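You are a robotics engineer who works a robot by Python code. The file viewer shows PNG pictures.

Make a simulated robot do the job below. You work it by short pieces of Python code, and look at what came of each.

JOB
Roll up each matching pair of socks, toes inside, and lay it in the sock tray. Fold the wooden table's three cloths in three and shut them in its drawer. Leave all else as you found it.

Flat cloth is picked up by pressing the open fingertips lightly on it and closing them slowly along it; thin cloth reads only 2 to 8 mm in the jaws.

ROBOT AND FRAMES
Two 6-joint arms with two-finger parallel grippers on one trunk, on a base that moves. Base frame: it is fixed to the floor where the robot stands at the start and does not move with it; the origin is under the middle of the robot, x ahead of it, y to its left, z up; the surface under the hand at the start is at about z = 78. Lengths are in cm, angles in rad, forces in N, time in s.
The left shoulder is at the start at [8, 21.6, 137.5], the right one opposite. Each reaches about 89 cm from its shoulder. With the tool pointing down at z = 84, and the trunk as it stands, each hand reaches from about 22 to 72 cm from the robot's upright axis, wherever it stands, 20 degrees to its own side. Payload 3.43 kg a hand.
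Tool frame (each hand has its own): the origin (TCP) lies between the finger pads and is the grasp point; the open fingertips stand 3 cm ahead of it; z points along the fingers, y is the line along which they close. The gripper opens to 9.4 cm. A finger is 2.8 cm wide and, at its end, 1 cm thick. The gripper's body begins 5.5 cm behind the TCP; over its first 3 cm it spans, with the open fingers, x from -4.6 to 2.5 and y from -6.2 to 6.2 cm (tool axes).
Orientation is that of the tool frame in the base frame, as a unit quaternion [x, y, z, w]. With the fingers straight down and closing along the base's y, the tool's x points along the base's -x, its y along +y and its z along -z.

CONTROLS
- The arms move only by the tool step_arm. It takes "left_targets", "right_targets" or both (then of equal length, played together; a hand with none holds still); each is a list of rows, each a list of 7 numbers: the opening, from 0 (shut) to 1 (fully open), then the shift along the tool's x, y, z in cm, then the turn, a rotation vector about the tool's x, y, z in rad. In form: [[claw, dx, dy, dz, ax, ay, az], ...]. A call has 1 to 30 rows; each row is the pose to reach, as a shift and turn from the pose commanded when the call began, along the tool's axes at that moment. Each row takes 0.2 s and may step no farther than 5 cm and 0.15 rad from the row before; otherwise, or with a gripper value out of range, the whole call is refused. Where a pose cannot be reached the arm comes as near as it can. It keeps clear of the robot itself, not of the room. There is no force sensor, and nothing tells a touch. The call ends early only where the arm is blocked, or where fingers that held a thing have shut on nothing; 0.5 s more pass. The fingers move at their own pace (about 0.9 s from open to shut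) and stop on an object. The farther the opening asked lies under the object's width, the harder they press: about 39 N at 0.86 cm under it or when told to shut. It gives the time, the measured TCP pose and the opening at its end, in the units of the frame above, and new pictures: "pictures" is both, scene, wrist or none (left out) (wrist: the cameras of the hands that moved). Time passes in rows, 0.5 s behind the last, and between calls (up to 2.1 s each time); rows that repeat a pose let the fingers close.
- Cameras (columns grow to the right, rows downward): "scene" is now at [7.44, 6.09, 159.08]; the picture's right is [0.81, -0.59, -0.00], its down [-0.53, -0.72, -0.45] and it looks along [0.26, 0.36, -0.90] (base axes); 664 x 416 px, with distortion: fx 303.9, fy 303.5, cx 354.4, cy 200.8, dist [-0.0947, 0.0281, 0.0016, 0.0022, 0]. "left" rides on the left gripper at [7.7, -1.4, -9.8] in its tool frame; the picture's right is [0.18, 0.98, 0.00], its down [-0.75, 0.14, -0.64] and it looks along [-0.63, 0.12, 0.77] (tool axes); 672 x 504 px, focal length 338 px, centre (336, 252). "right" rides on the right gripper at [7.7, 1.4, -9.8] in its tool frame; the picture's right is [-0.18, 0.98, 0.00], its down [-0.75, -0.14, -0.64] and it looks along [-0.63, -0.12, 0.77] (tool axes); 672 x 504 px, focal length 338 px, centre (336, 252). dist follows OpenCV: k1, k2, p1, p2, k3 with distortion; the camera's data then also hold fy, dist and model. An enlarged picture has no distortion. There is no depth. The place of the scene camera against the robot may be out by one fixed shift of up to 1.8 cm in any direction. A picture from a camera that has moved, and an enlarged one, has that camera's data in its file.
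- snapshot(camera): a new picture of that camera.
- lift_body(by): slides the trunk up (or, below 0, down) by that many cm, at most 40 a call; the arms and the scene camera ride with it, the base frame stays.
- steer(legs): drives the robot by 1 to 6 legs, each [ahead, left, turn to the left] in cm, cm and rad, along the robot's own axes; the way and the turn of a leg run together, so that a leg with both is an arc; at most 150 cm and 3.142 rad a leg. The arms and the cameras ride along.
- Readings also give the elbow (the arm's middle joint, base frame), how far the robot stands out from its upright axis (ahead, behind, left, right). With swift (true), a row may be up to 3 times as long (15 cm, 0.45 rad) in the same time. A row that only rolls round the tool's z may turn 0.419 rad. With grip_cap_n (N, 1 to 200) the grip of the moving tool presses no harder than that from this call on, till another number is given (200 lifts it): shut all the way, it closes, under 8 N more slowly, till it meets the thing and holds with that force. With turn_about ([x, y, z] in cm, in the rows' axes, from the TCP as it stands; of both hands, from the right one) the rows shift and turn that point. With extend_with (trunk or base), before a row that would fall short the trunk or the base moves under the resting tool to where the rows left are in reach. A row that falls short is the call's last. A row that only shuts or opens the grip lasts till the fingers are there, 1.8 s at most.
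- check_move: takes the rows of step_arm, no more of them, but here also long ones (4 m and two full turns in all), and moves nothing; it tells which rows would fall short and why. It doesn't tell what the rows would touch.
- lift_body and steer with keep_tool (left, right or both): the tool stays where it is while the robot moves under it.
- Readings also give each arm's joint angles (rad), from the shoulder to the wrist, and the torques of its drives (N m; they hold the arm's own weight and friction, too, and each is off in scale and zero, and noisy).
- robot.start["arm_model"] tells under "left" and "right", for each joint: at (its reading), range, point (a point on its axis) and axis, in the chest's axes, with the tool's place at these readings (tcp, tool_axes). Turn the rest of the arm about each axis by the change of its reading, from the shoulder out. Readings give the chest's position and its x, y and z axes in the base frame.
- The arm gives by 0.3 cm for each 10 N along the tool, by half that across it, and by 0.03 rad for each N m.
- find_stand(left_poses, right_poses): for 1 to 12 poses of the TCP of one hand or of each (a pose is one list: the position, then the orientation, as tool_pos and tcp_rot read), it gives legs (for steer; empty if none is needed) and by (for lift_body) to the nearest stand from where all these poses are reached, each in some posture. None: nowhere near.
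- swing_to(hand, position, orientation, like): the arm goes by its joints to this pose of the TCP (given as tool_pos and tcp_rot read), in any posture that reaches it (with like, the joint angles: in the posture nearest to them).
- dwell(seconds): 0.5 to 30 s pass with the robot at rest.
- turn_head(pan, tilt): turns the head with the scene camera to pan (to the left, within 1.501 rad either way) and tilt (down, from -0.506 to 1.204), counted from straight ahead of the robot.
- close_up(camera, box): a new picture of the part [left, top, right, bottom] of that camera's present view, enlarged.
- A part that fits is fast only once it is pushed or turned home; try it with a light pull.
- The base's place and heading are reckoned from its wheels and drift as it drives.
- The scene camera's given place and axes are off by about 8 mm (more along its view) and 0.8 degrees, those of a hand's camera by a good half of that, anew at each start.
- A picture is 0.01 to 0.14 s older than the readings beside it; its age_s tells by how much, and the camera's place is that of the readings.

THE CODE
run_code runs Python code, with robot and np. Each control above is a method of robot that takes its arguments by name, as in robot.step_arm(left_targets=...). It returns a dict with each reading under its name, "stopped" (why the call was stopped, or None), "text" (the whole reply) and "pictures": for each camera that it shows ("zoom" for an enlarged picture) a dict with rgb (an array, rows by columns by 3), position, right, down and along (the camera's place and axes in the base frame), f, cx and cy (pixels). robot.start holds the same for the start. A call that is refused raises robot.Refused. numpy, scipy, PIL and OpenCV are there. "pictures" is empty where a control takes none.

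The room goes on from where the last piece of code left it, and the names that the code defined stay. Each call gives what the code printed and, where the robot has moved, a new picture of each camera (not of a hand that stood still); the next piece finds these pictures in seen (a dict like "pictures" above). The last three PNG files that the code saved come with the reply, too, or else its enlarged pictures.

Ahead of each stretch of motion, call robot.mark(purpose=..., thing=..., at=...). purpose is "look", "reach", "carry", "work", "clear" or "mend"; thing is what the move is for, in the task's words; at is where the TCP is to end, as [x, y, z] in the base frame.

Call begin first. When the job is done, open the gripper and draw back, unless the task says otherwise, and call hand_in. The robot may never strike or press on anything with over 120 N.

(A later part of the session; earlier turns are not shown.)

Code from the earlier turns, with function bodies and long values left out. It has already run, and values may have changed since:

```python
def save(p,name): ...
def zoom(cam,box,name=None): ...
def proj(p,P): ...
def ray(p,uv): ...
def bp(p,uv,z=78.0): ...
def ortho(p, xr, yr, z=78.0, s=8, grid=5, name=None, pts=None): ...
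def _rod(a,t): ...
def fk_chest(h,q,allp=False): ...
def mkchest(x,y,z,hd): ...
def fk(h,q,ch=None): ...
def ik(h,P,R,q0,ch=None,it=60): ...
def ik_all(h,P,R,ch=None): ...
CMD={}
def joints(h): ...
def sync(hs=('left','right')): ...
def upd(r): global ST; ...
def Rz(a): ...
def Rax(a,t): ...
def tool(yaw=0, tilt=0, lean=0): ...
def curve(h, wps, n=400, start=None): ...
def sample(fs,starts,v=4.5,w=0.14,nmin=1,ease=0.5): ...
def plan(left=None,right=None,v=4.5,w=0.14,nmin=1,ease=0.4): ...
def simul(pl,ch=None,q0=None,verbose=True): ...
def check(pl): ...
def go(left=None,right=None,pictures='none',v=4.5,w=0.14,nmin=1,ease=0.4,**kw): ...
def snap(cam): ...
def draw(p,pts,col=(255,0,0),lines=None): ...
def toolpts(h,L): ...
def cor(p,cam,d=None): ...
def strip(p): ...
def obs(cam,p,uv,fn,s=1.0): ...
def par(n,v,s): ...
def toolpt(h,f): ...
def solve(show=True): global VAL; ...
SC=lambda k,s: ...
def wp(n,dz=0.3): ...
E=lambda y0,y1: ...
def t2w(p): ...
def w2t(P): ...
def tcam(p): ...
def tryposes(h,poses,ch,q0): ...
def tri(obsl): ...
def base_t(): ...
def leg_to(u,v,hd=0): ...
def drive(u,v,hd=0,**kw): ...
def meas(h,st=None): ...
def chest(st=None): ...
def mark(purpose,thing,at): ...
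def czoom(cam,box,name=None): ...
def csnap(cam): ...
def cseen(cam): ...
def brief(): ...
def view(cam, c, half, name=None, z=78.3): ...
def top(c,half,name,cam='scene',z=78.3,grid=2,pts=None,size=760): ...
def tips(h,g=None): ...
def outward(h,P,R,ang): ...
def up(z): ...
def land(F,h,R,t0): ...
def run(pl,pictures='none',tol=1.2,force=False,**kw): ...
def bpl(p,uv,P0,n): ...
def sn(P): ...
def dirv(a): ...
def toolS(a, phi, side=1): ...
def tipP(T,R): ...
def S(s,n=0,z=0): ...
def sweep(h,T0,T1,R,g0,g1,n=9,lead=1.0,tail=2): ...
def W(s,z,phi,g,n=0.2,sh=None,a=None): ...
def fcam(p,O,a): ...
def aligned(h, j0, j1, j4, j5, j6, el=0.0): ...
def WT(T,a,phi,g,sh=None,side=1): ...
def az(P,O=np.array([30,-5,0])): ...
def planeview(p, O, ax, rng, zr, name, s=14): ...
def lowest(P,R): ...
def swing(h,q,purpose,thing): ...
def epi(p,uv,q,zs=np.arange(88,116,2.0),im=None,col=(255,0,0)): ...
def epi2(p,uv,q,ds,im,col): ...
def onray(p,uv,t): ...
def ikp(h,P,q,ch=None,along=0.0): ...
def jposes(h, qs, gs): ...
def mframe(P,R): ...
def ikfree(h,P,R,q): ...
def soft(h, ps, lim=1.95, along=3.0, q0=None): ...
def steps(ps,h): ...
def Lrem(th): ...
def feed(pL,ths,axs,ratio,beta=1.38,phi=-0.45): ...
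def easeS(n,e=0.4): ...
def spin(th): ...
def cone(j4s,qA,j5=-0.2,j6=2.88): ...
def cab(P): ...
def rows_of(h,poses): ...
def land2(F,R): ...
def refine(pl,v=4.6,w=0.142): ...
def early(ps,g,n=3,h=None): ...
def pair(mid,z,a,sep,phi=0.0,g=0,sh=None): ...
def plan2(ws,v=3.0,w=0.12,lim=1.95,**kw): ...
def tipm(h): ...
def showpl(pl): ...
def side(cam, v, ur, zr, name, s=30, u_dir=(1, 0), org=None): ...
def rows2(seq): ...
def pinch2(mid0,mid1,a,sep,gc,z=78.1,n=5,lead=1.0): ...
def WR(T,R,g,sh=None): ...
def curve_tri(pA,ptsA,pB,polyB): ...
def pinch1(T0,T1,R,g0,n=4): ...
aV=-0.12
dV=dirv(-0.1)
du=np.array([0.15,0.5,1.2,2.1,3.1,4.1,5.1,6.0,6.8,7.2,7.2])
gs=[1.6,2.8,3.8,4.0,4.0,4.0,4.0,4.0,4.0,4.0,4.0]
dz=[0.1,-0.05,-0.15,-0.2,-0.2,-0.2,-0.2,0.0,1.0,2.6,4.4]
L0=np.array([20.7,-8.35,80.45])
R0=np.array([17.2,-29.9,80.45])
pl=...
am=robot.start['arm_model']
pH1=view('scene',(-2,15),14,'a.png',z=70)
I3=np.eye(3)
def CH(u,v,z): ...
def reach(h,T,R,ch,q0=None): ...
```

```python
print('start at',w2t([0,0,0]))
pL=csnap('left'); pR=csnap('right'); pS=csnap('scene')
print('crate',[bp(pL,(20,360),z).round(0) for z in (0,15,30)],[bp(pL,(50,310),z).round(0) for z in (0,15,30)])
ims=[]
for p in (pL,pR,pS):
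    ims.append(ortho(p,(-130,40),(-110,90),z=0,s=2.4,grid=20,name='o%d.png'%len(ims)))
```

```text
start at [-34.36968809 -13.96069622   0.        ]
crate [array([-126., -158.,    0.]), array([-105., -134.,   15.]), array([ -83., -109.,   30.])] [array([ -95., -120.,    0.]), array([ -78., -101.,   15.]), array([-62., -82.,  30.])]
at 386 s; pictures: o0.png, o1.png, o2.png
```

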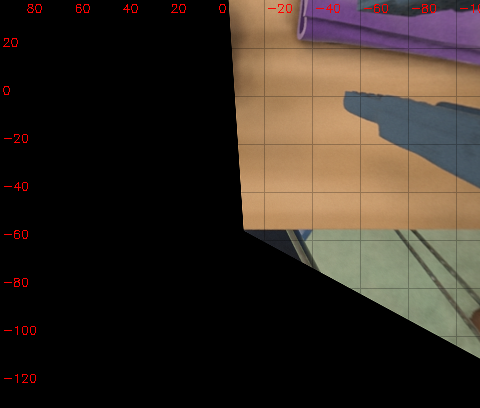

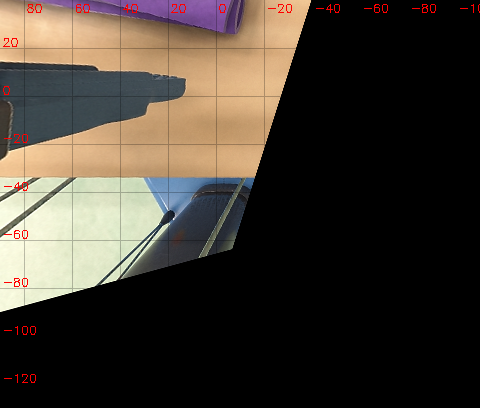

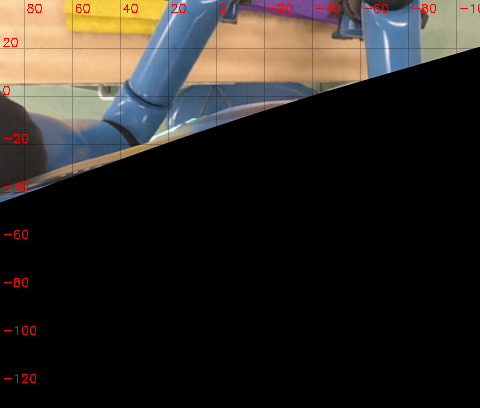

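```python
mark('reach','drawer handle',(-18,-7.6,87.8))
r=drive(-50,-12.5); print(r['text'][:200]); brief()
pH2=view('scene',(-2,16),16,'a.png',z=70); view('scene',(-2,16),35,'b.png',z=65)
```

```text
stopped None base in table frame [-5.00565274e+01 -1.23694788e+01  1.08356271e-02]
t: 387.7
left_tool_pos: [14.05, 9.89, 87.87]
left_tcp_rot: [0.665, 0.746, 0.013, 0.028]
left_opening: 4.0
left_joint angles: [-0.611, -0.169, 0.0, 2.173, -0.003, -1.944, -1.079]
left_joint torques: [0
t 387.7 stopped None base [-5.006e+01 -1.237e+01  1.000e-02] chestz 134.61
  left [-18.48  -7.43  87.87] open 4.0 q [-0.611, -0.169, 0.0, 2.173, -0.003, -1.944, -1.079] cmd-meas [0. 0. 0.] tq [0.31, 6.0, 0.39, 6.37, -0.1, 0.14, -0.03]
  right [-21.72 -29.12  87.97] open 4.03 q [-0.232, -0.379, 0.0, 2.344, -0.002, -1.953, -1.223] cmd-meas [0. 0. 0.] tq [-0.21, 0.75, -0.32, 8.6, 0.0, -0.07, -0.02]
at 388 s; pictures: scene, right, left, a.png, b.png
```

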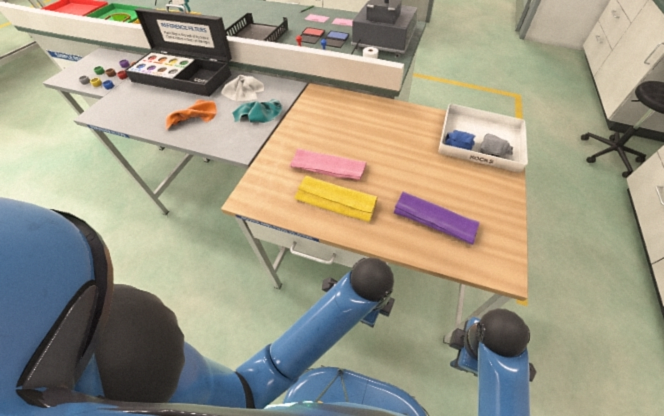

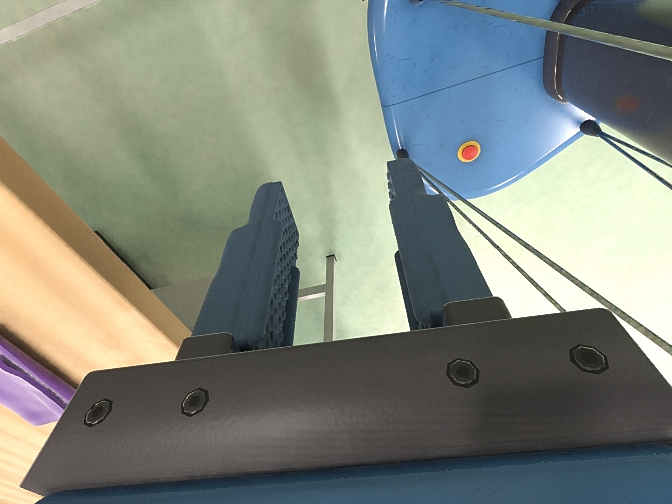

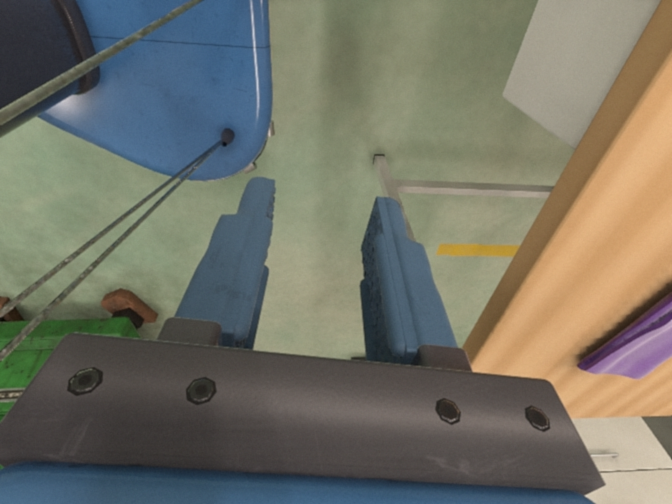

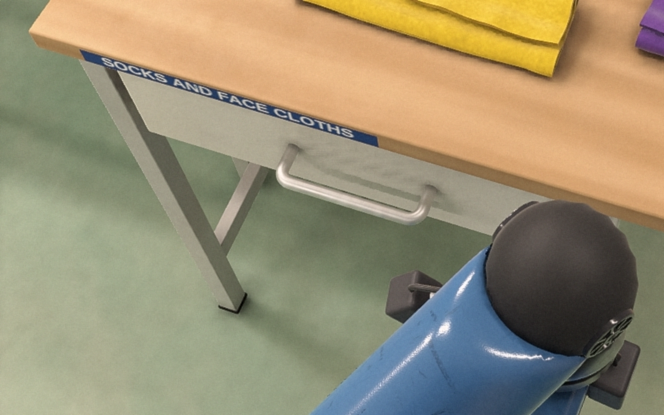

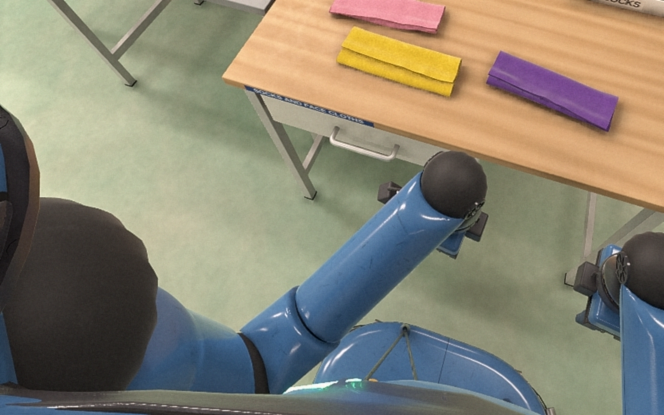

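```python
sync(); brief()
pL=csnap('left'); pR=csnap('right'); pS=csnap('scene')
print('table corners',bp(pH2,(29,33),78).round(2), bp(pS,(527,297),78).round(2), bp(pH2,(600,207),78).round(2))
print('post L',tri([(pH1,(296,186)),(pH2,(293,150))]).round(2),'bend L',tri([(pH1,(284,215)),(pH2,(281,176))]).round(2))
for z in (66,67,68,69,70,71): print(z,[bp(pH2,uv,z).round(1)[:2] for uv in [(293,149),(431,190),(296,184),(400,216),(350,200)]])
print('knobs', [ (w:=bp(p,uv,36)).round(1)-np.r_[base_t()[:2],0] for p,uv in [(pL,(228,136)),(pR,(402,153)),(pR,(590,128)),(pR,(415,0)),(pS,(343,373))]])
czoom('scene',[270,340,450,416],'a.png'); save(pR['rgb'],'r.png')
```

```text
t 387.7 stopped None base [-5.006e+01 -1.237e+01  1.000e-02] chestz 134.61
  left [-18.48  -7.43  87.87] open 4.0 q [-0.611, -0.169, 0.0, 2.173, -0.003, -1.944, -1.079] cmd-meas [0. 0. 0.] tq [0.31, 6.0, 0.39, 6.37, -0.1, 0.14, -0.03]
  right [-21.72 -29.12  87.97] open 4.03 q [-0.232, -0.379, 0.0, 2.344, -0.002, -1.953, -1.223] cmd-meas [0. 0. 0.] tq [-0.21, 0.75, -0.32, 8.6, 0.0, -0.07, -0.02]
table corners [-0.88 47.65 78.  ] [  0.36 -47.33  78.  ] [-0.96 -6.74 78.  ]
post L [-0.37 22.67 69.15] bend L [-3.15 22.58 68.98]
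66 [array([ 1.1, 24. ]), array([1.3, 9.6]), array([-2.2, 22.1]), array([-2.2, 11.4]), array([-2.1, 16.6])]
67 [array([ 0.7, 23.6]), array([0.8, 9.4]), array([-2.6, 21.8]), array([-2.6, 11.2]), array([-2.5, 16.3])]
68 [array([ 0.2, 23.3]), array([0.4, 9.2]), array([-3. , 21.4]), array([-3., 11.]), array([-2.9, 16. ])]
69 [array([-0.2, 22.9]), array([-0.,  9.]), array([-3.4, 21.1]), array([-3.4, 10.7]), array([-3.3, 15.7])]
70 [array([-0.6, 22.5]), array([-0.5,  8.8]), array([-3.8, 20.8]), array([-3.8, 10.5]), array([-3.7, 15.4])]
71 [array([-1.1, 22.2]), array([-0.9,  8.5]), array([-4.2, 20.4]), array([-4.2, 10.3]), array([-4.1, 15.1])]
knobs [array([ 16.75652739, -12.63052117,  36.        ]), array([22.65652739,  6.16947883, 36.        ]), array([-10.64347261,  11.36947883,  36.        ]), array([ 16.75652739, -16.53052117,  36.        ]), array([21.25652739,  9.26947883, 36.        ])]
at 388 s; pictures: a.png, r.png
```

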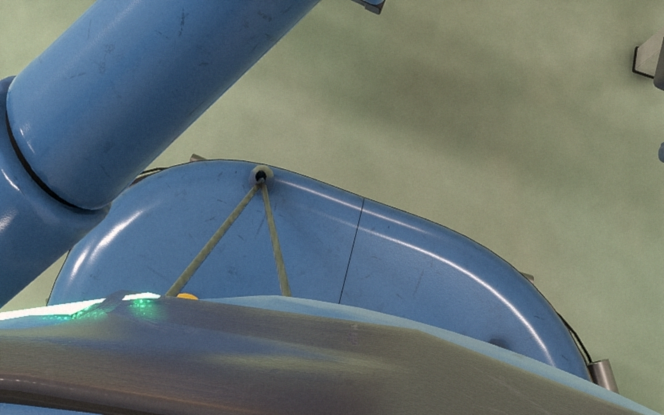

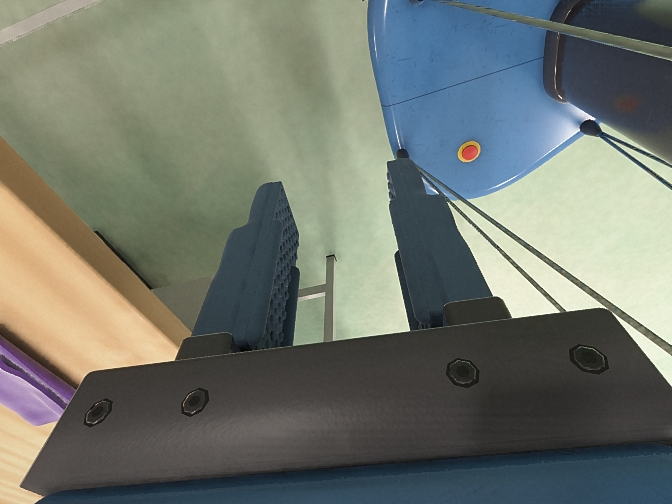

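```python
pZ=czoom('scene',[270,340,450,416],'a.png')
B=np.r_[base_t()[:2],0]
def plane(p,a_,b_):
    n=np.cross(ray(p,a_)[0],ray(p,b_)[0]); return n/np.linalg.norm(n),p['position']
def line_at(pl1,pl2,zs):
    out=[]
    for z in zs:
        A=np.array([pl1[0],pl2[0],[0,0,1]]); b=np.array([pl1[0]@pl1[1],pl2[0]@pl2[1],z]); out.append((np.linalg.solve(A,b)-B).round(1))
    return out
print('knob',(tri([(pZ,(261,177)),(pR,(402,153))])-B).round(1))
S1=plane(pZ,(258,184),(168,295)); S2=plane(pZ,(264,184),(287,294))
R1=plane(pR,(420,171),(565,311)); R2=plane(pR,(430,174),(668,349))
for a_,b_ in [(S1,R1),(S2,R2),(S1,R2),(S2,R1)]: print(line_at(a_,b_,(36,62,75,100)))
L1=plane(pL,(222,143),(2,310)); L2=plane(pL,(222,145),(2,355)); L3=plane(pL,(200,2),(2,115)); R3=plane(pR,(450,4),(670,48))
for a_,b_ in [(L1,R3),(L2,R3),(L3,R2),(L3,S2),(L3,S1)]: print('x',line_at(a_,b_,(36,62,75,100)))
```

```text
knob [22.2 11.  26.3]
[array([19.9, 10.8, 36. ]), array([13.7, 11. , 62. ]), array([10.5, 11. , 75. ]), array([  4.5,  11.2, 100. ])]
[array([20.2,  9.4, 36. ]), array([14.7,  5.6, 62. ]), array([12. ,  3.7, 75. ]), array([  6.7,   0. , 100. ])]
[array([18.7, 11.4, 36. ]), array([ 9., 13., 62.]), array([ 4.1, 13.9, 75. ]), array([ -5.2,  15.5, 100. ])]
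[array([20.6,  9.7, 36. ]), array([16.3,  6.6, 62. ]), array([14.1,  5.1, 75. ]), array([  9.9,   2.1, 100. ])]
x [array([ 13.6, -15.4,  36. ]), array([  7.6, -13.5,  62. ]), array([  4.6, -12.5,  75. ]), array([ -1.2, -10.7, 100. ])]
x [array([ 14.1, -15.6,  36. ]), array([  9.4, -14.4,  62. ]), array([  7.1, -13.7,  75. ]), array([  2.6, -12.5, 100. ])]
x [array([20.1,  9.5, 36. ]), array([14.4,  6. , 62. ]), array([11.6,  4.2, 75. ]), array([  6.1,   0.9, 100. ])]
x [array([21.1, 10. , 36. ]), array([18.4,  8. , 62. ]), array([17.1,  7. , 75. ]), array([ 14.5,   5.1, 100. ])]
x [array([21.5, 10.2, 36. ]), array([19.3,  8.5, 62. ]), array([18.3,  7.6, 75. ]), array([ 16.2,   6. , 100. ])]
at 388 s; pictures: a.png
```

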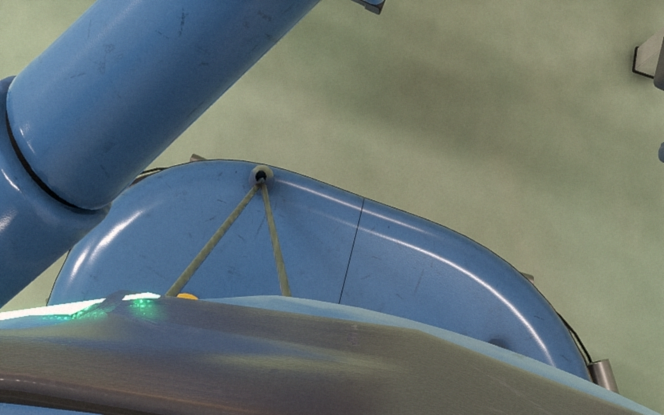

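```python
def Rh(tilt,lam):
    R=toolS(0,-tilt,-1); yax=np.array([np.cos(tilt),0,np.sin(tilt)]); R2=Rax(yax,lam)@R
    return R2
print(Rh(0.75,0.18)[:,2])
lam=0.18 if Rh(0.75,0.18)[1,2]>0 else -0.18
def onbar(Bp,tilt,g,back=0.0,depth=1.2):
    R=Rh(tilt,lam); T=np.array(Bp,float)+R[:,2]*(depth-back); return WR(T,R,g)
BAR=np.array([-3.3,13.0,69.0]); g=2.8/9.4
pl=plan(left=[WR((-15,4,80.5),Rh(0.35,lam*0.5),g),onbar(BAR,0.75,g,back=5.5)],v=3.8)
pl=refine({'left':soft('left',pl['left'])}); showpl(pl)
q=simul(pl,verbose=False)['left'][-1]
for D in np.arange(0,31,3.):
    tl=0.75-0.55*np.clip((D-8)/22,0,1); P,R,_=onbar(BAR-[D,0,0],tl,0); q,e=ik('left',P,R,q); print(D,round(tl,2),q.round(2),round(e,2))
```

```text
[ 0.67062599  0.17902957 -0.71986748]
left rows 8 ik err 0.00 max dq 0.22 end [-0.06 -0.37  0.    1.72 -0.36 -0.64 -1.24]
0  l T[-17.9  -4.9  84.2] ax[ 0.11 -0.01] g3.8 |
1  l T[-17.2  -1.7  83.2] ax[0.19 0.02] g3.4 |
2  l T[-16.    1.7  81.7] ax[0.28 0.06] g3.1 |
3  l T[-14.6   4.7  80. ] ax[0.37 0.1 ] g2.8 |
4  l T[-12.7   7.4  78. ] ax[0.47 0.12] g2.8 |
5  l T[-10.4   9.6  75.9] ax[0.55 0.14] g2.8 |
6  l T[-8.1 11.2 73.8] ax[0.62 0.16] g2.8 |
7  l T[-6.2 12.2 72.1] ax[0.67 0.18] g2.8 |
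every row is in reach
every row is in reach
0.0 0.75 [-0.01 -0.23  0.    1.48 -0.36 -0.53 -1.26] 0.01
3.0 0.75 [-0.01 -0.31  0.    1.54 -0.37 -0.52 -1.24] 0.0
6.0 0.75 [-0.01 -0.38  0.    1.59 -0.39 -0.49 -1.23] 0.0
9.0 0.72 [-0.01 -0.45  0.    1.65 -0.38 -0.5  -1.23] 0.0
12.0 0.65 [-0.01 -0.51  0.    1.71 -0.33 -0.58 -1.29] 0.0
15.0 0.57 [-0.01 -0.56  0.    1.77 -0.3  -0.66 -1.33] 0.0
18.0 0.5 [-0.01 -0.61  0.    1.82 -0.27 -0.73 -1.37] 0.0
21.0 0.42 [-0.01 -0.66  0.    1.86 -0.25 -0.8  -1.39] 0.0
24.0 0.35 [-0.01 -0.7   0.    1.9  -0.24 -0.87 -1.41] 0.0
27.0 0.27 [-0.01 -0.74  0.    1.93 -0.23 -0.93 -1.43] 0.0
30.0 0.2 [-0.01 -0.78  0.    1.95 -0.22 -0.98 -1.45] 0.0
at 388 s; pictures: scene
```

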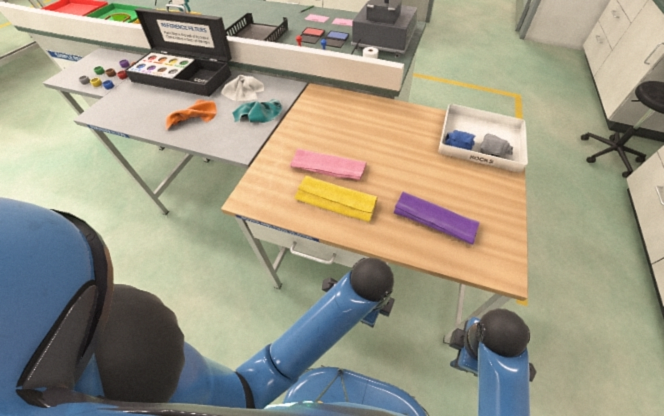

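```python
mark('reach','drawer handle',pl['left'][-1][0])
run(pl); brief()
pB=csnap('left'); czoom('left',[168,60,504,312],'l.png')
bar=[np.array([-3.3,v,69.0]) for v in (10.7,13,16,21.1)]
print(proj(pB,np.array(bar)).round(0))
```

```text
t 389.6 stopped None base [-5.006e+01 -1.237e+01  1.000e-02] chestz 134.61
  left [-7.89 11.71 74.14] open 2.81 q [-0.052, -0.367, 0.0, 1.721, -0.349, -0.648, -1.257] cmd-meas [-0.3  -0.01  0.12] tq [-0.26, 1.99, 0.4, 7.22, -0.36, 0.65, -0.03]
  right [-21.4  -29.11  87.86] open 4.03 q [-0.232, -0.377, 0.0, 2.344, -0.002, -1.953, -1.223] cmd-meas [-0.32 -0.01  0.11] tq [-0.24, 0.14, -0.33, 8.68, -0.01, -0.11, -0.03]
[[317. 214.]
 [324. 174.]
 [334. 114.]
 [355. -15.]]
at 390 s; pictures: scene, right, left, l.png
```

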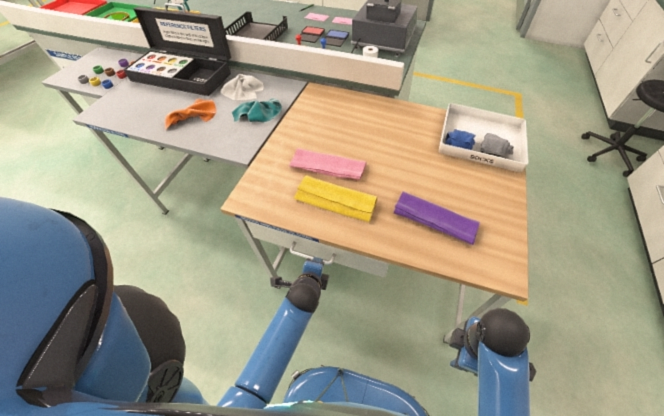

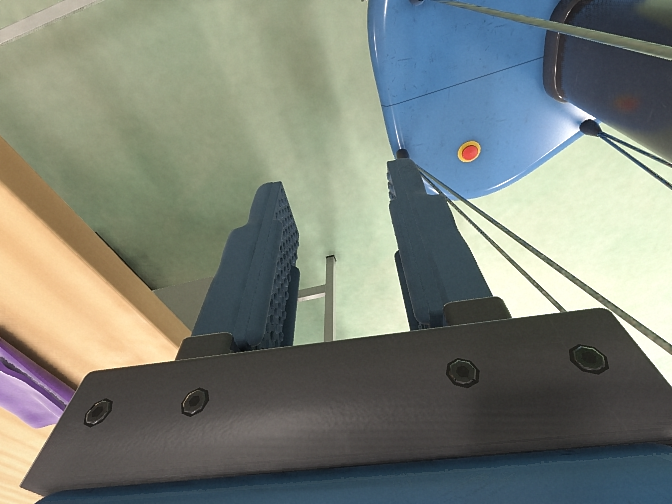

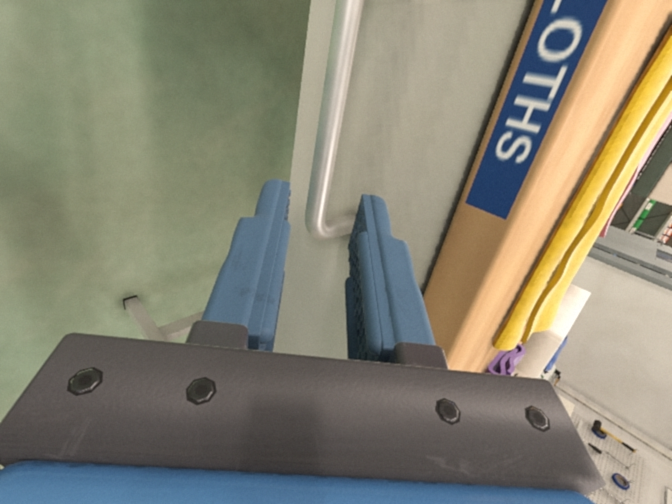

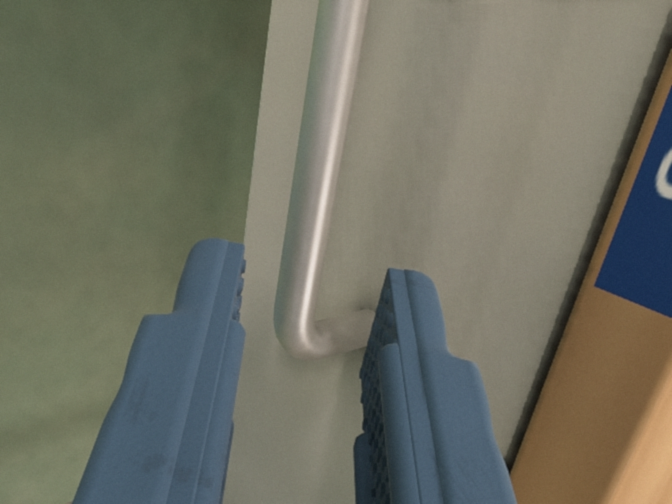

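```python
sync()
pZ=view('scene',(-2,16),12,'a.png',z=70)
pb=plane(pB,(316,205),(349,5))
def line_v(pl1,pl2,vs):
    return [np.linalg.solve(np.array([pl1[0],pl2[0],[0,1,0]]),np.array([pl1[0]@pl1[1],pl2[0]@pl2[1],v])).round(2) for v in vs]
print(line_v(pb,plane(pH2,(296,184),(400,216)),(11,13,20)))
print('table edge from the hand camera', [bp(pB,uv,75).round(2) for uv in [(425,290),(530,10)]])
top((12,5),40,'t1.png',grid=5,z=78)
```

```text
[array([-3.25, 11.  , 68.73]), array([-3.28, 13.  , 68.77]), array([-3.4 , 20.  , 68.92])]
table edge from the hand camera [array([ 0.25,  7.9 , 75.  ]), array([ 0.21, 21.23, 75.  ])]
at 390 s; pictures: a.png, t1.png
```

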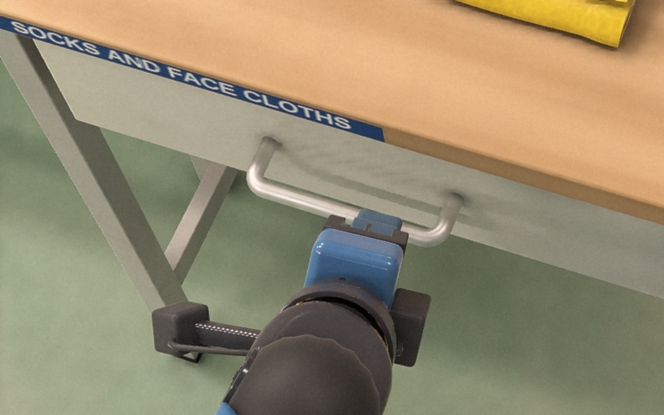

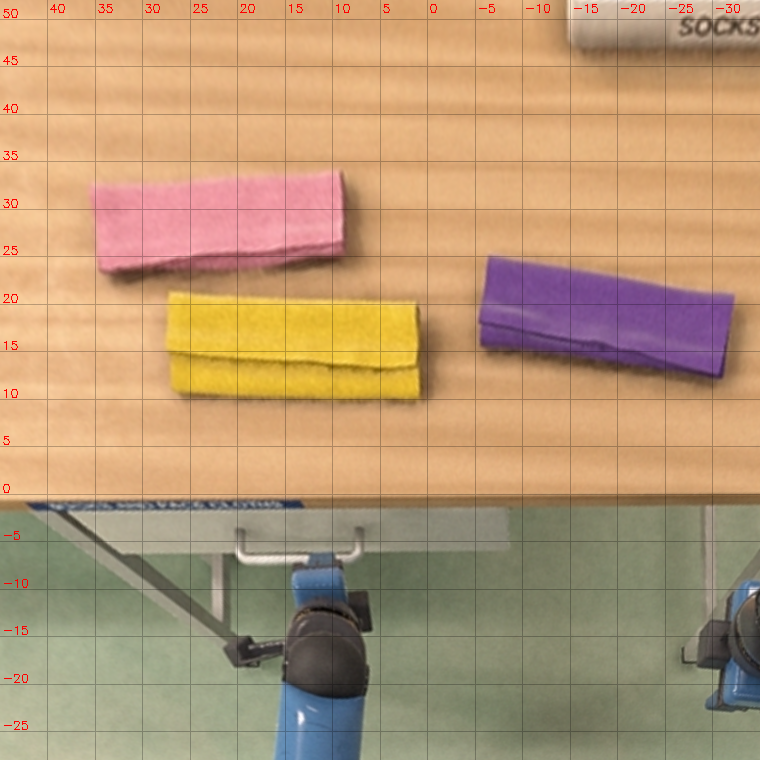

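```python
BAR=np.array([-3.28,13.0,68.8]); g=2.8/9.4
ps=[onbar(BAR,0.75,g,back=b,depth=1.3) for b in (3.8,2.0,0.7,0)]
mark('reach','drawer handle',ps[-1][0])
run({'left':ps}); run({'left':[onbar(BAR,0.75,0,depth=1.3)]},grip_cap_n=18); brief()
czoom('left',[168,60,504,312],'l.png')
```

```text
t 392.4 stopped None base [-5.005e+01 -1.237e+01  1.000e-02] chestz 134.61
  left [-4.32 12.69 70.23] open 1.19 q [-0.009, -0.237, 0.0, 1.482, -0.377, -0.513, -1.234] cmd-meas [-0.1   0.01 -0.21] tq [0.02, 0.92, 0.35, 4.16, -0.31, -0.32, -0.17]
  right [-21.42 -29.12  87.85] open 4.03 q [-0.232, -0.377, 0.0, 2.342, -0.002, -1.953, -1.223] cmd-meas [0.02 0.02 0.01] tq [-0.34, 0.36, 0.03, 8.97, -0.01, -0.23, 0.06]
at 392 s; pictures: scene, left, l.png
```

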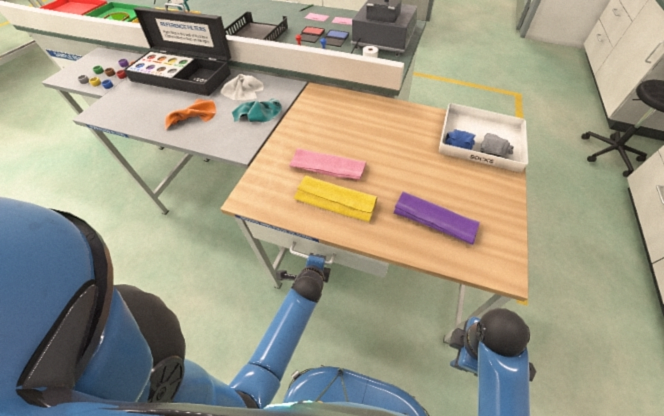

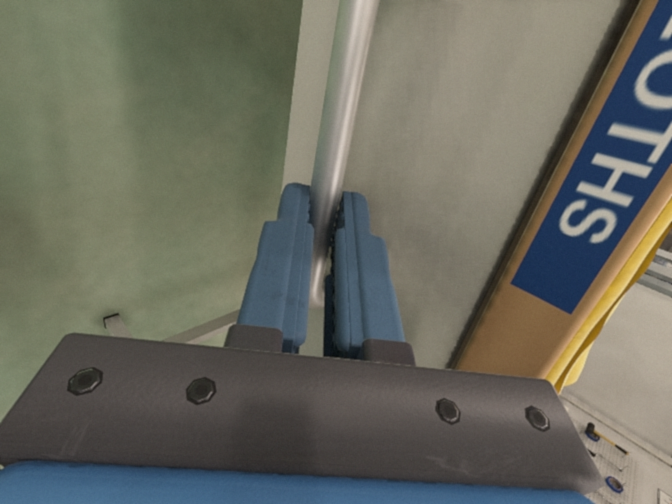

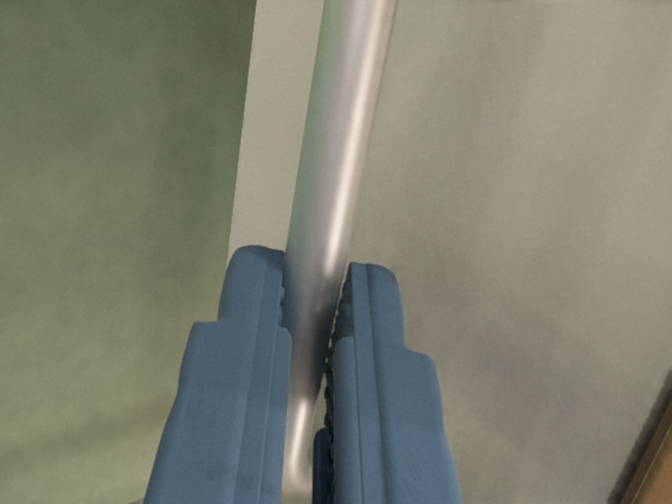

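```python
BAR=np.array([-3.25,13.0,69.08])
def tl_of(D): return 0.75-0.53*np.clip((D-8)/22,0,1)
def pull(Ds): return [onbar(BAR-[D,0,0],tl_of(D),0,depth=1.3) for D in Ds]
mark('work','drawer: pull it open',pull([30])[0][0])
run({'left':pull([0.4,1.2])}); brief()
if abs((CMD['left'][0]-meas('left')[0])[0])<0.5 and ST['left_opening']>0.9:
    run({'left':pull([2.5,4.5,7,9.5,12,14.5,16.5,18])}); brief()
view('scene',(-8,16),28,'a.png',z=68)
```

```text
t 393.2 stopped None base [-5.006e+01 -1.237e+01  1.000e-02] chestz 134.6
  left [-5.58 12.69 70.24] open 1.19 q [-0.009, -0.269, 0.0, 1.511, -0.375, -0.52, -1.234] cmd-meas [-0.01  0.01  0.06] tq [-0.08, 3.58, 0.43, 6.57, -0.21, 0.67, -0.36]
  right [-21.43 -29.1   87.88] open 4.03 q [-0.232, -0.377, 0.0, 2.344, -0.002, -1.955, -1.223] cmd-meas [ 0.03 -0.01 -0.02] tq [-0.09, 0.41, -0.1, 8.76, -0.01, -0.12, -0.01]
t 395.2 stopped None base [-5.006e+01 -1.237e+01  1.000e-02] chestz 134.62
  left [-22.08  12.7   70.61] open 1.19 q [-0.003, -0.623, 0.0, 1.824, -0.276, -0.698, -1.354] cmd-meas [ 0.02 -0.01 -0.07] tq [-0.5, -4.84, 0.41, 3.56, 0.3, -0.42, -0.37]
  right [-21.45 -29.1   87.86] open 4.03 q [-0.232, -0.377, 0.0, 2.342, -0.002, -1.953, -1.223] cmd-meas [ 0.05 -0.01  0.  ] tq [-0.14, 0.26, -0.28, 8.63, 0.05, -0.18, 0.01]
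at 395 s; pictures: scene, left, a.png
```

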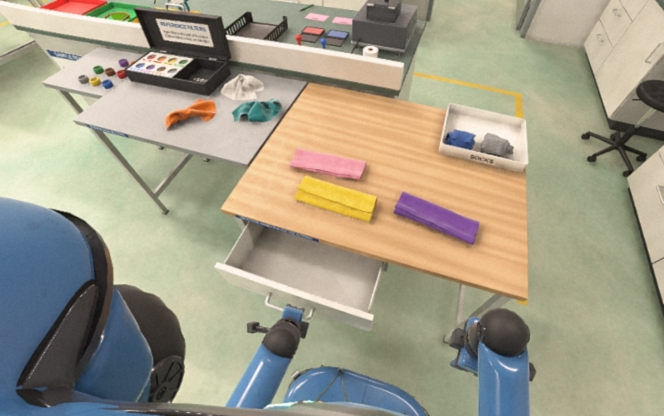

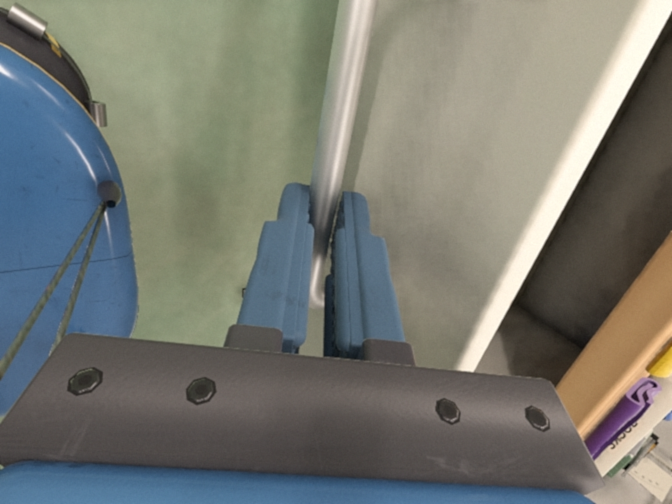

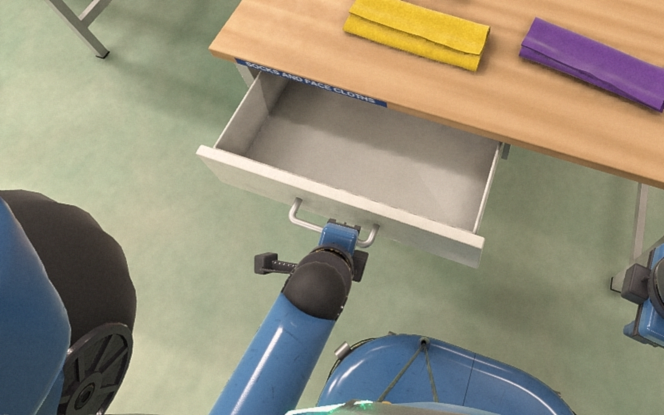

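```python
pD=view('scene',(-6,30),14,'a.png',z=68); pE=view('scene',(-6,0),14,'b.png',z=68); pB=czoom('left',[420,130,672,380],'l.png')
```

```text
at 395 s; pictures: a.png, b.png, l.png
```

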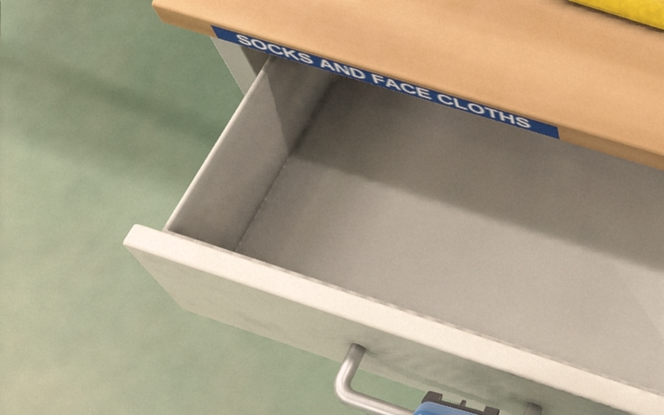

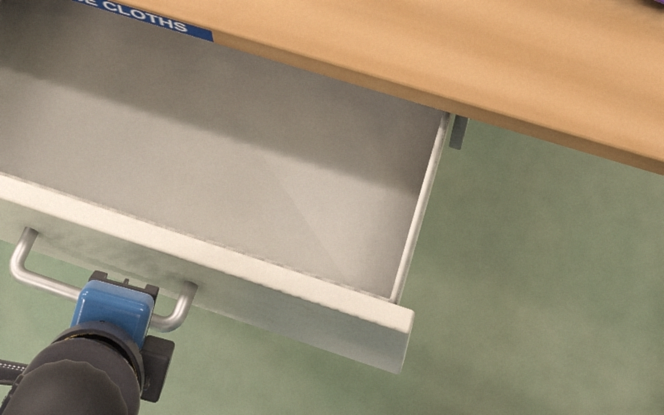

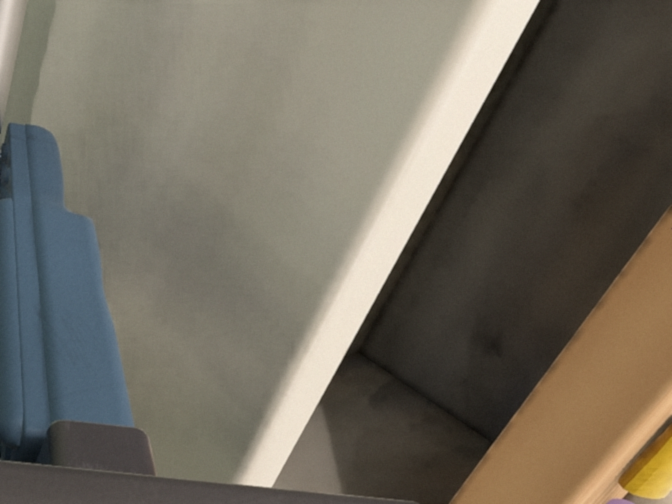

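```python
uF=0.2-18
print('front top L outer',bpl(pD,[(124,243)],(uF,0,0),(1,0,0)).round(1),'front bottom L',bpl(pD,[(183,308)],(uF,0,0),(1,0,0)).round(1))
print('front top R outer',bpl(pE,[(410,333)],(uF,0,0),(1,0,0)).round(1),'front bottom R',bpl(pE,[(399,373)],(uF,0,0),(1,0,0)).round(1))
for z in (74.5,):
    print('front top inner',bp(pD,(135,225),z).round(1),bp(pE,(413,310),z).round(1))
for z in (72.5,73.5,74.5): print('side tops',z,bp(pD,(169,229),z).round(1),bp(pD,(272,57),z).round(1),bp(pE,(391,297),z).round(1),bp(pE,(443,113),z).round(1))
for z in (63.5,64,64.5,65,65.5): print('floor line',z,bp(pD,(236,248),z).round(1),bp(pD,(335,78),z).round(1),'back corner',bp(pB,(358,350),z).round(1),bp(pB,(545,10),z).round(1))
```

```text
front top L outer [[-17.8  40.6  74.3]] front bottom L [[-17.8  40.9  60.8]]
front top R outer [[-17.8  -8.7  76.2]] front bottom R [[-17.8  -8.5  63.4]]
front top inner [-16.4  40.5  74.5] [-15.8  -8.4  74.5]
side tops 72.5 [-15.3  39.1  72.5] [ 0.4 39.5 72.5] [-14.8  -6.6  72.5] [ 0.8 -6.4 72.5]
side tops 73.5 [-15.6  38.5  73.5] [-0.  38.9 73.5] [-15.1  -6.6  73.5] [ 0.4 -6.4 73.5]
side tops 74.5 [-15.9  38.   74.5] [-0.5 38.3 74.5] [-15.4  -6.6  74.5] [-0.1 -6.4 74.5]
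floor line 63.5 [-12.6  38.1  63.5] [ 4.4 38.2 63.5] back corner [17.  -4.8 63.5] [16.6 18.  63.5]
floor line 64 [-12.7  37.9  64. ] [ 4.1 37.9 64. ] back corner [15.6 -4.1 64. ] [15.2 18.1 64. ]
floor line 64.5 [-12.9  37.6  64.5] [ 3.9 37.7 64.5] back corner [14.2 -3.3 64.5] [13.8 18.1 64.5]
floor line 65 [-13.   37.4  65. ] [ 3.7 37.4 65. ] back corner [12.7 -2.6 65. ] [12.4 18.1 65. ]
floor line 65.5 [-13.2  37.1  65.5] [ 3.5 37.2 65.5] back corner [11.3 -1.8 65.5] [10.9 18.2 65.5]
at 395 s; pictures: none, as the robot has not moved
```

```python
run({'left':pull([19.5,21.5,23.3,24.7,25.7])}); brief()
for D in (27.0,28.3,29.3,30.0):
    e=(CMD['left'][0]-meas('left')[0])
    if abs(e[0])>0.3: break
    run({'left':pull([D-0.6,D])}) if False else None
print(CMD['left'][0]-meas('left')[0])
```

```text
t 396.8 stopped None base [-5.006e+01 -1.237e+01  1.000e-02] chestz 134.61
  left [-29.49  12.69  70.78] open 1.19 q [-0.012, -0.745, 0.0, 1.92, -0.244, -0.85, -1.396] cmd-meas [ 0.01  0.01 -0.11] tq [-0.64, -7.33, 0.38, 2.54, 0.35, -0.67, -0.09]
  right [-21.43 -29.12  87.86] open 4.03 q [-0.232, -0.377, 0.0, 2.342, -0.002, -1.953, -1.223] cmd-meas [0.03 0.01 0.  ] tq [-0.28, 0.06, -0.15, 8.92, 0.04, -0.16, 0.02]
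[ 0.00855625  0.00532672 -0.11427072]
at 397 s; pictures: scene, left
```

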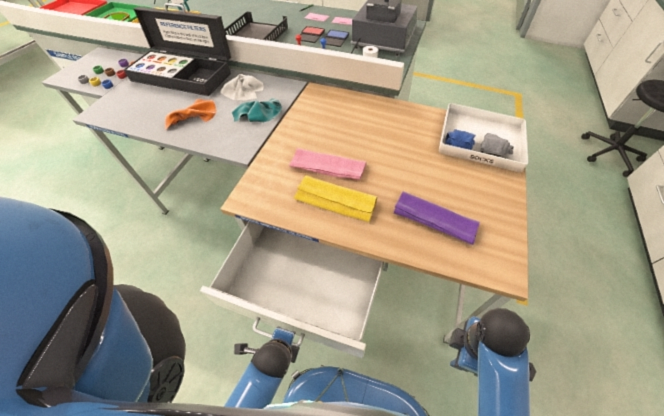

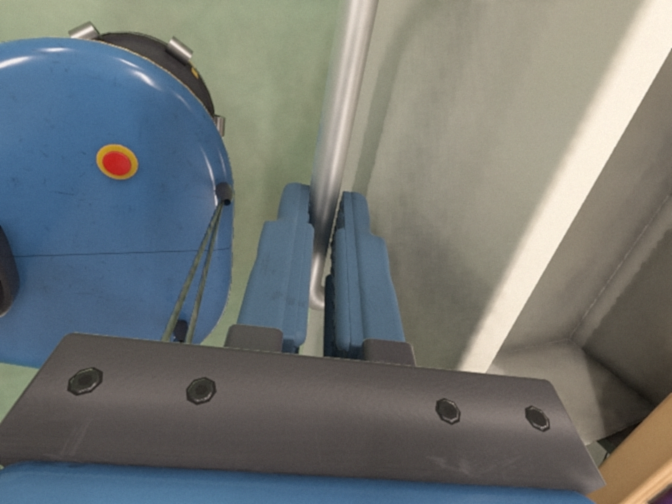

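```python
pB2=csnap('left')
pBs=dict(pB); pBs['position']=pB['position']-np.array([7.7,0,0])
print('back corner',tri([(pBs,(358,350)),(pB2,(573,340))]).round(1))
run({'left':pull([26.6,27.4,28.1])}); brief()
if abs((CMD['left'][0]-meas('left')[0])[0])<0.15:
    run({'left':pull([28.8,29.4,29.9])}); brief()
```

```text
back corner [ 32.4 -17.1  55.5]
t 397.7 stopped None base [-5.006e+01 -1.237e+01  1.000e-02] chestz 134.61
  left [-31.72  12.68  70.81] open 1.19 q [-0.023, -0.778, 0.0, 1.939, -0.241, -0.897, -1.396] cmd-meas [-0.07  0.01 -0.12] tq [-0.33, -7.28, 0.34, 2.6, 0.51, -0.74, -0.16]
  right [-21.44 -29.09  87.87] open 4.03 q [-0.232, -0.377, 0.0, 2.344, 0.0, -1.953, -1.223] cmd-meas [ 0.04 -0.02 -0.01] tq [-0.31, 0.48, -0.03, 8.75, 0.02, -0.12, 0.0]
t 398.8 stopped None base [-5.005e+01 -1.237e+01  1.000e-02] chestz 134.61
  left [-33.49  12.69  70.81] open 1.19 q [-0.019, -0.803, 0.0, 1.951, -0.234, -0.923, -1.41] cmd-meas [-0.03  0.01 -0.1 ] tq [-0.54, -7.75, 0.33, 1.88, 1.05, -0.55, -0.11]
  right [-21.43 -29.13  87.86] open 4.03 q [-0.232, -0.377, 0.0, 2.344, -0.002, -1.953, -1.223] cmd-meas [0.03 0.02 0.  ] tq [-0.44, 0.28, -0.45, 8.81, -0.03, -0.14, 0.05]
at 399 s; pictures: scene, left
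```

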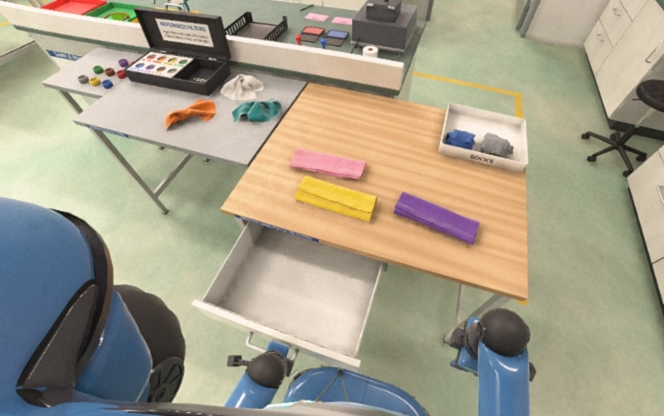

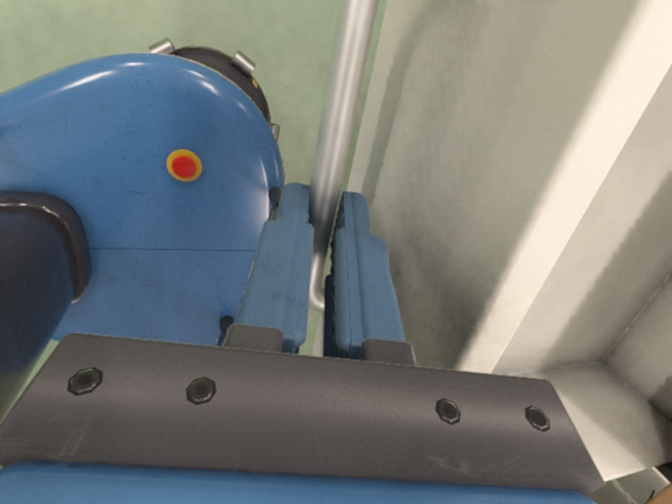

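```python
def strip_pair(c,z,a,sep,tilt=0.0,gc=0.0,sh=None):
    # hands at the two ends of a strip whose cross direction has heading a; jaws close along the strip
    m=np.array([c[0],c[1],z],float); l=dirv(a+np.pi/2); R=tool(a,tilt)
    return WR(m+l*sep/2,R,gc/9.4,sh),WR(m-l*sep/2,R,gc/9.4,sh)
print(tool(0,0.3)[:,2])
cz=123.5; chN=(chest()[0]*[1,1,0]+[0,0,cz],chest()[1])
aS=-0.135; cS=(17.4,-18.8)
for tl in (0,0.05,0.1,0.15):
    for z in (78.7,85):
        out=[]
        for h,w in zip(('left','right'),strip_pair(cS,z,aS,19,tl)):
            q,e=ik(h,w[0],w[1],np.array([-0.2,0.8,0,0.8,0,-1.6,0.]),chN); out.append((q.round(2),round(e,2)))
        print(tl,z,out)
```

```text
[ 0.29552021  0.         -0.95533649]
0 78.7 [(array([-0.3 ,  0.96,  0.  ,  0.61,  0.  , -1.57,  0.16]), np.float64(0.0)), (array([-0.09,  0.72,  0.  ,  1.08, -0.  , -1.8 ,  0.24]), np.float64(0.0))]
0 85 [(array([-0.3 ,  0.96,  0.  ,  0.82,  0.  , -1.77,  0.16]), np.float64(0.0)), (array([-0.09,  0.76,  0.  ,  1.21, -0.  , -1.96,  0.24]), np.float64(0.0))]
0.05 78.7 [(array([-0.3 ,  0.89,  0.  ,  0.75, -0.01, -1.59,  0.16]), np.float64(0.0)), (array([-0.1 ,  0.68,  0.  ,  1.15, -0.01, -1.78,  0.24]), np.float64(0.0))]
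0.05 85 [(array([-0.3 ,  0.91,  0.  ,  0.92, -0.01, -1.78,  0.16]), np.float64(0.0)), (array([-0.1 ,  0.72,  0.  ,  1.27, -0.01, -1.95,  0.24]), np.float64(0.0))]
0.1 78.7 [(array([-0.31,  0.83,  0.  ,  0.86, -0.02, -1.59,  0.16]), np.float64(0.0)), (array([-0.1 ,  0.64,  0.  ,  1.22, -0.02, -1.76,  0.24]), np.float64(0.0))]
0.1 85 [(array([-0.31,  0.86,  0.  ,  1.01, -0.02, -1.77,  0.16]), np.float64(0.0)), (array([-0.1 ,  0.69,  0.  ,  1.33, -0.03, -1.92,  0.24]), np.float64(0.01))]
0.15 78.7 [(array([-0.31,  0.78,  0.  ,  0.95, -0.02, -1.58,  0.17]), np.float64(0.0)), (array([-0.11,  0.6 ,  0.  ,  1.28, -0.04, -1.74,  0.24]), np.float64(0.0))]
0.15 85 [(array([-0.31,  0.82,  0.  ,  1.09, -0.03, -1.75,  0.16]), np.float64(0.0)), (array([-0.11,  0.65,  0.  ,  1.39, -0.04, -1.9 ,  0.24]), np.float64(0.0))]
at 399 s; pictures: none, as the robot has not moved
```

```python
Ph,Rh_=CMD['left']; g=2.6/9.4
mark('clear','drawer handle',Ph+up(10))
run({'left':[(Ph,Rh_,g)]},grip_cap_n=200)
dzc=chest()[0][2]-cz
wl,wr=strip_pair(cS,84.0+dzc,aS,19,0.03,5.2)
Th=Ph+3*Rh_[:,2]
pl=plan(left=[WR(Th+[0.1,0,4.5],Rh_,g),WR(Th+[2.5,-0.3,11.5],Rh(0.15,lam*0.7),g),WR((-14,4,89),tool(-0.85,0.1),4/9.4),wl],right=[WR((-5,-28.5,90.5),tool(0.7,0.08),4.6/9.4),wr],v=4.4)
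pl=refine({h:soft(h,ps) for h,ps in pl.items()}); showpl(pl)
```

```text
left rows 20 ik err 0.01 max dq 0.26 end [-0.3   0.92  0.    0.86 -0.   -1.75  0.16]
right rows 20 ik err 0.00 max dq 0.14 end [-0.1   0.73  0.    1.23 -0.01 -1.93  0.24]
0  l T[-32.8  13.2  70.3] ax[0.22 0.18] g2.6 | r T[-20.3 -29.1  85.3] ax[0.03 0.01] g4.0 | sep 46.6
1  l T[-32.7  13.2  73.1] ax[0.21 0.17] g2.6 | r T[-19.1 -29.   85.8] ax[0.05 0.02] g4.1 | sep 46.1
2  l T[-31.8  13.1  76.3] ax[0.18 0.15] g2.6 | r T[-17.7 -28.9  86.3] ax[0.08 0.03] g4.1 | sep 45.5
3  l T[-30.4  12.9  79.1] ax[0.15 0.13] g2.6 | r T[-16.1 -28.9  86.9] ax[0.1  0.04] g4.2 | sep 44.9
4  l T[-28.7  12.4  81.3] ax[0.13 0.1 ] g2.8 | r T[-14.4 -28.8  87.6] ax[0.13 0.05] g4.3 | sep 44.1
5  l T[-26.5  11.4  83.2] ax[0.11 0.07] g3.0 | r T[-12.6 -28.7  88.2] ax[0.15 0.05] g4.3 | sep 42.7
6  l T[-23.8   9.8  84.9] ax[0.09 0.04] g3.3 | r T[-10.6 -28.7  88.8] ax[0.17 0.06] g4.4 | sep 40.9
7  l T[-20.8   8.   86.4] ax[0.09 0.  ] g3.5 | r T[ -8.5 -28.6  89.5] ax[0.19 0.07] g4.5 | sep 38.7
8  l T[-17.7   6.1  87.7] ax[ 0.11 -0.04] g3.7 | r T[ -6.4 -28.5  90.1] ax[0.21 0.07] g4.6 | sep 36.5
9  l T[-14.5   4.3  88.8] ax[ 0.16 -0.07] g3.9 | r T[ -4.3 -28.5  90.7] ax[0.22 0.07] g4.6 | sep 34.4
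10  l T[-11.1   2.7  89.9] ax[ 0.19 -0.09] g4.1 | r T[ -2.  -28.5  91.3] ax[0.22 0.06] g4.7 | sep 32.5
11  l T[-7.6  1.2 90.9] ax[ 0.22 -0.09] g4.3 | r T[  0.3 -28.4  91.9] ax[0.23 0.06] g4.8 | sep 30.6
12  l T[-4.  -0.4 91.8] ax[ 0.24 -0.09] g4.4 | r T[  2.6 -28.4  92.4] ax[0.23 0.05] g4.8 | sep 28.8
13  l T[-0.4 -1.9 92.6] ax[ 0.24 -0.09] g4.5 | r T[  4.8 -28.4  92.9] ax[0.22 0.04] g4.9 | sep 27.0
14  l T[ 3.2 -3.3 93.4] ax[ 0.22 -0.08] g4.7 | r T[  7.  -28.3  93.4] ax[0.2  0.03] g5.0 | sep 25.3
15  l T[ 6.7 -4.8 94. ] ax[ 0.18 -0.06] g4.8 | r T[  9.2 -28.3  93.8] ax[0.18 0.03] g5.0 | sep 23.7
16  l T[10.1 -6.1 94.4] ax[ 0.12 -0.04] g4.9 | r T[ 11.2 -28.3  94.2] ax[0.15 0.02] g5.1 | sep 22.2
17  l T[13.3 -7.3 94.8] ax[ 0.04 -0.01] g5.0 | r T[ 13.  -28.3  94.6] ax[0.1  0.01] g5.1 | sep 20.9
18  l T[16.2 -8.4 95. ] ax[ 0.03 -0.01] g5.1 | r T[ 14.7 -28.2  94.9] ax[0.05 0.  ] g5.2 | sep 19.9
19  l T[18.7 -9.4 95.1] ax[ 0.03 -0.  ] g5.2 | r T[ 16.1 -28.2  95.1] ax[ 0.03 -0.  ] g5.2 | sep 19.0
every row is in reach
every row is in reach
at 400 s; pictures: scene, left
```

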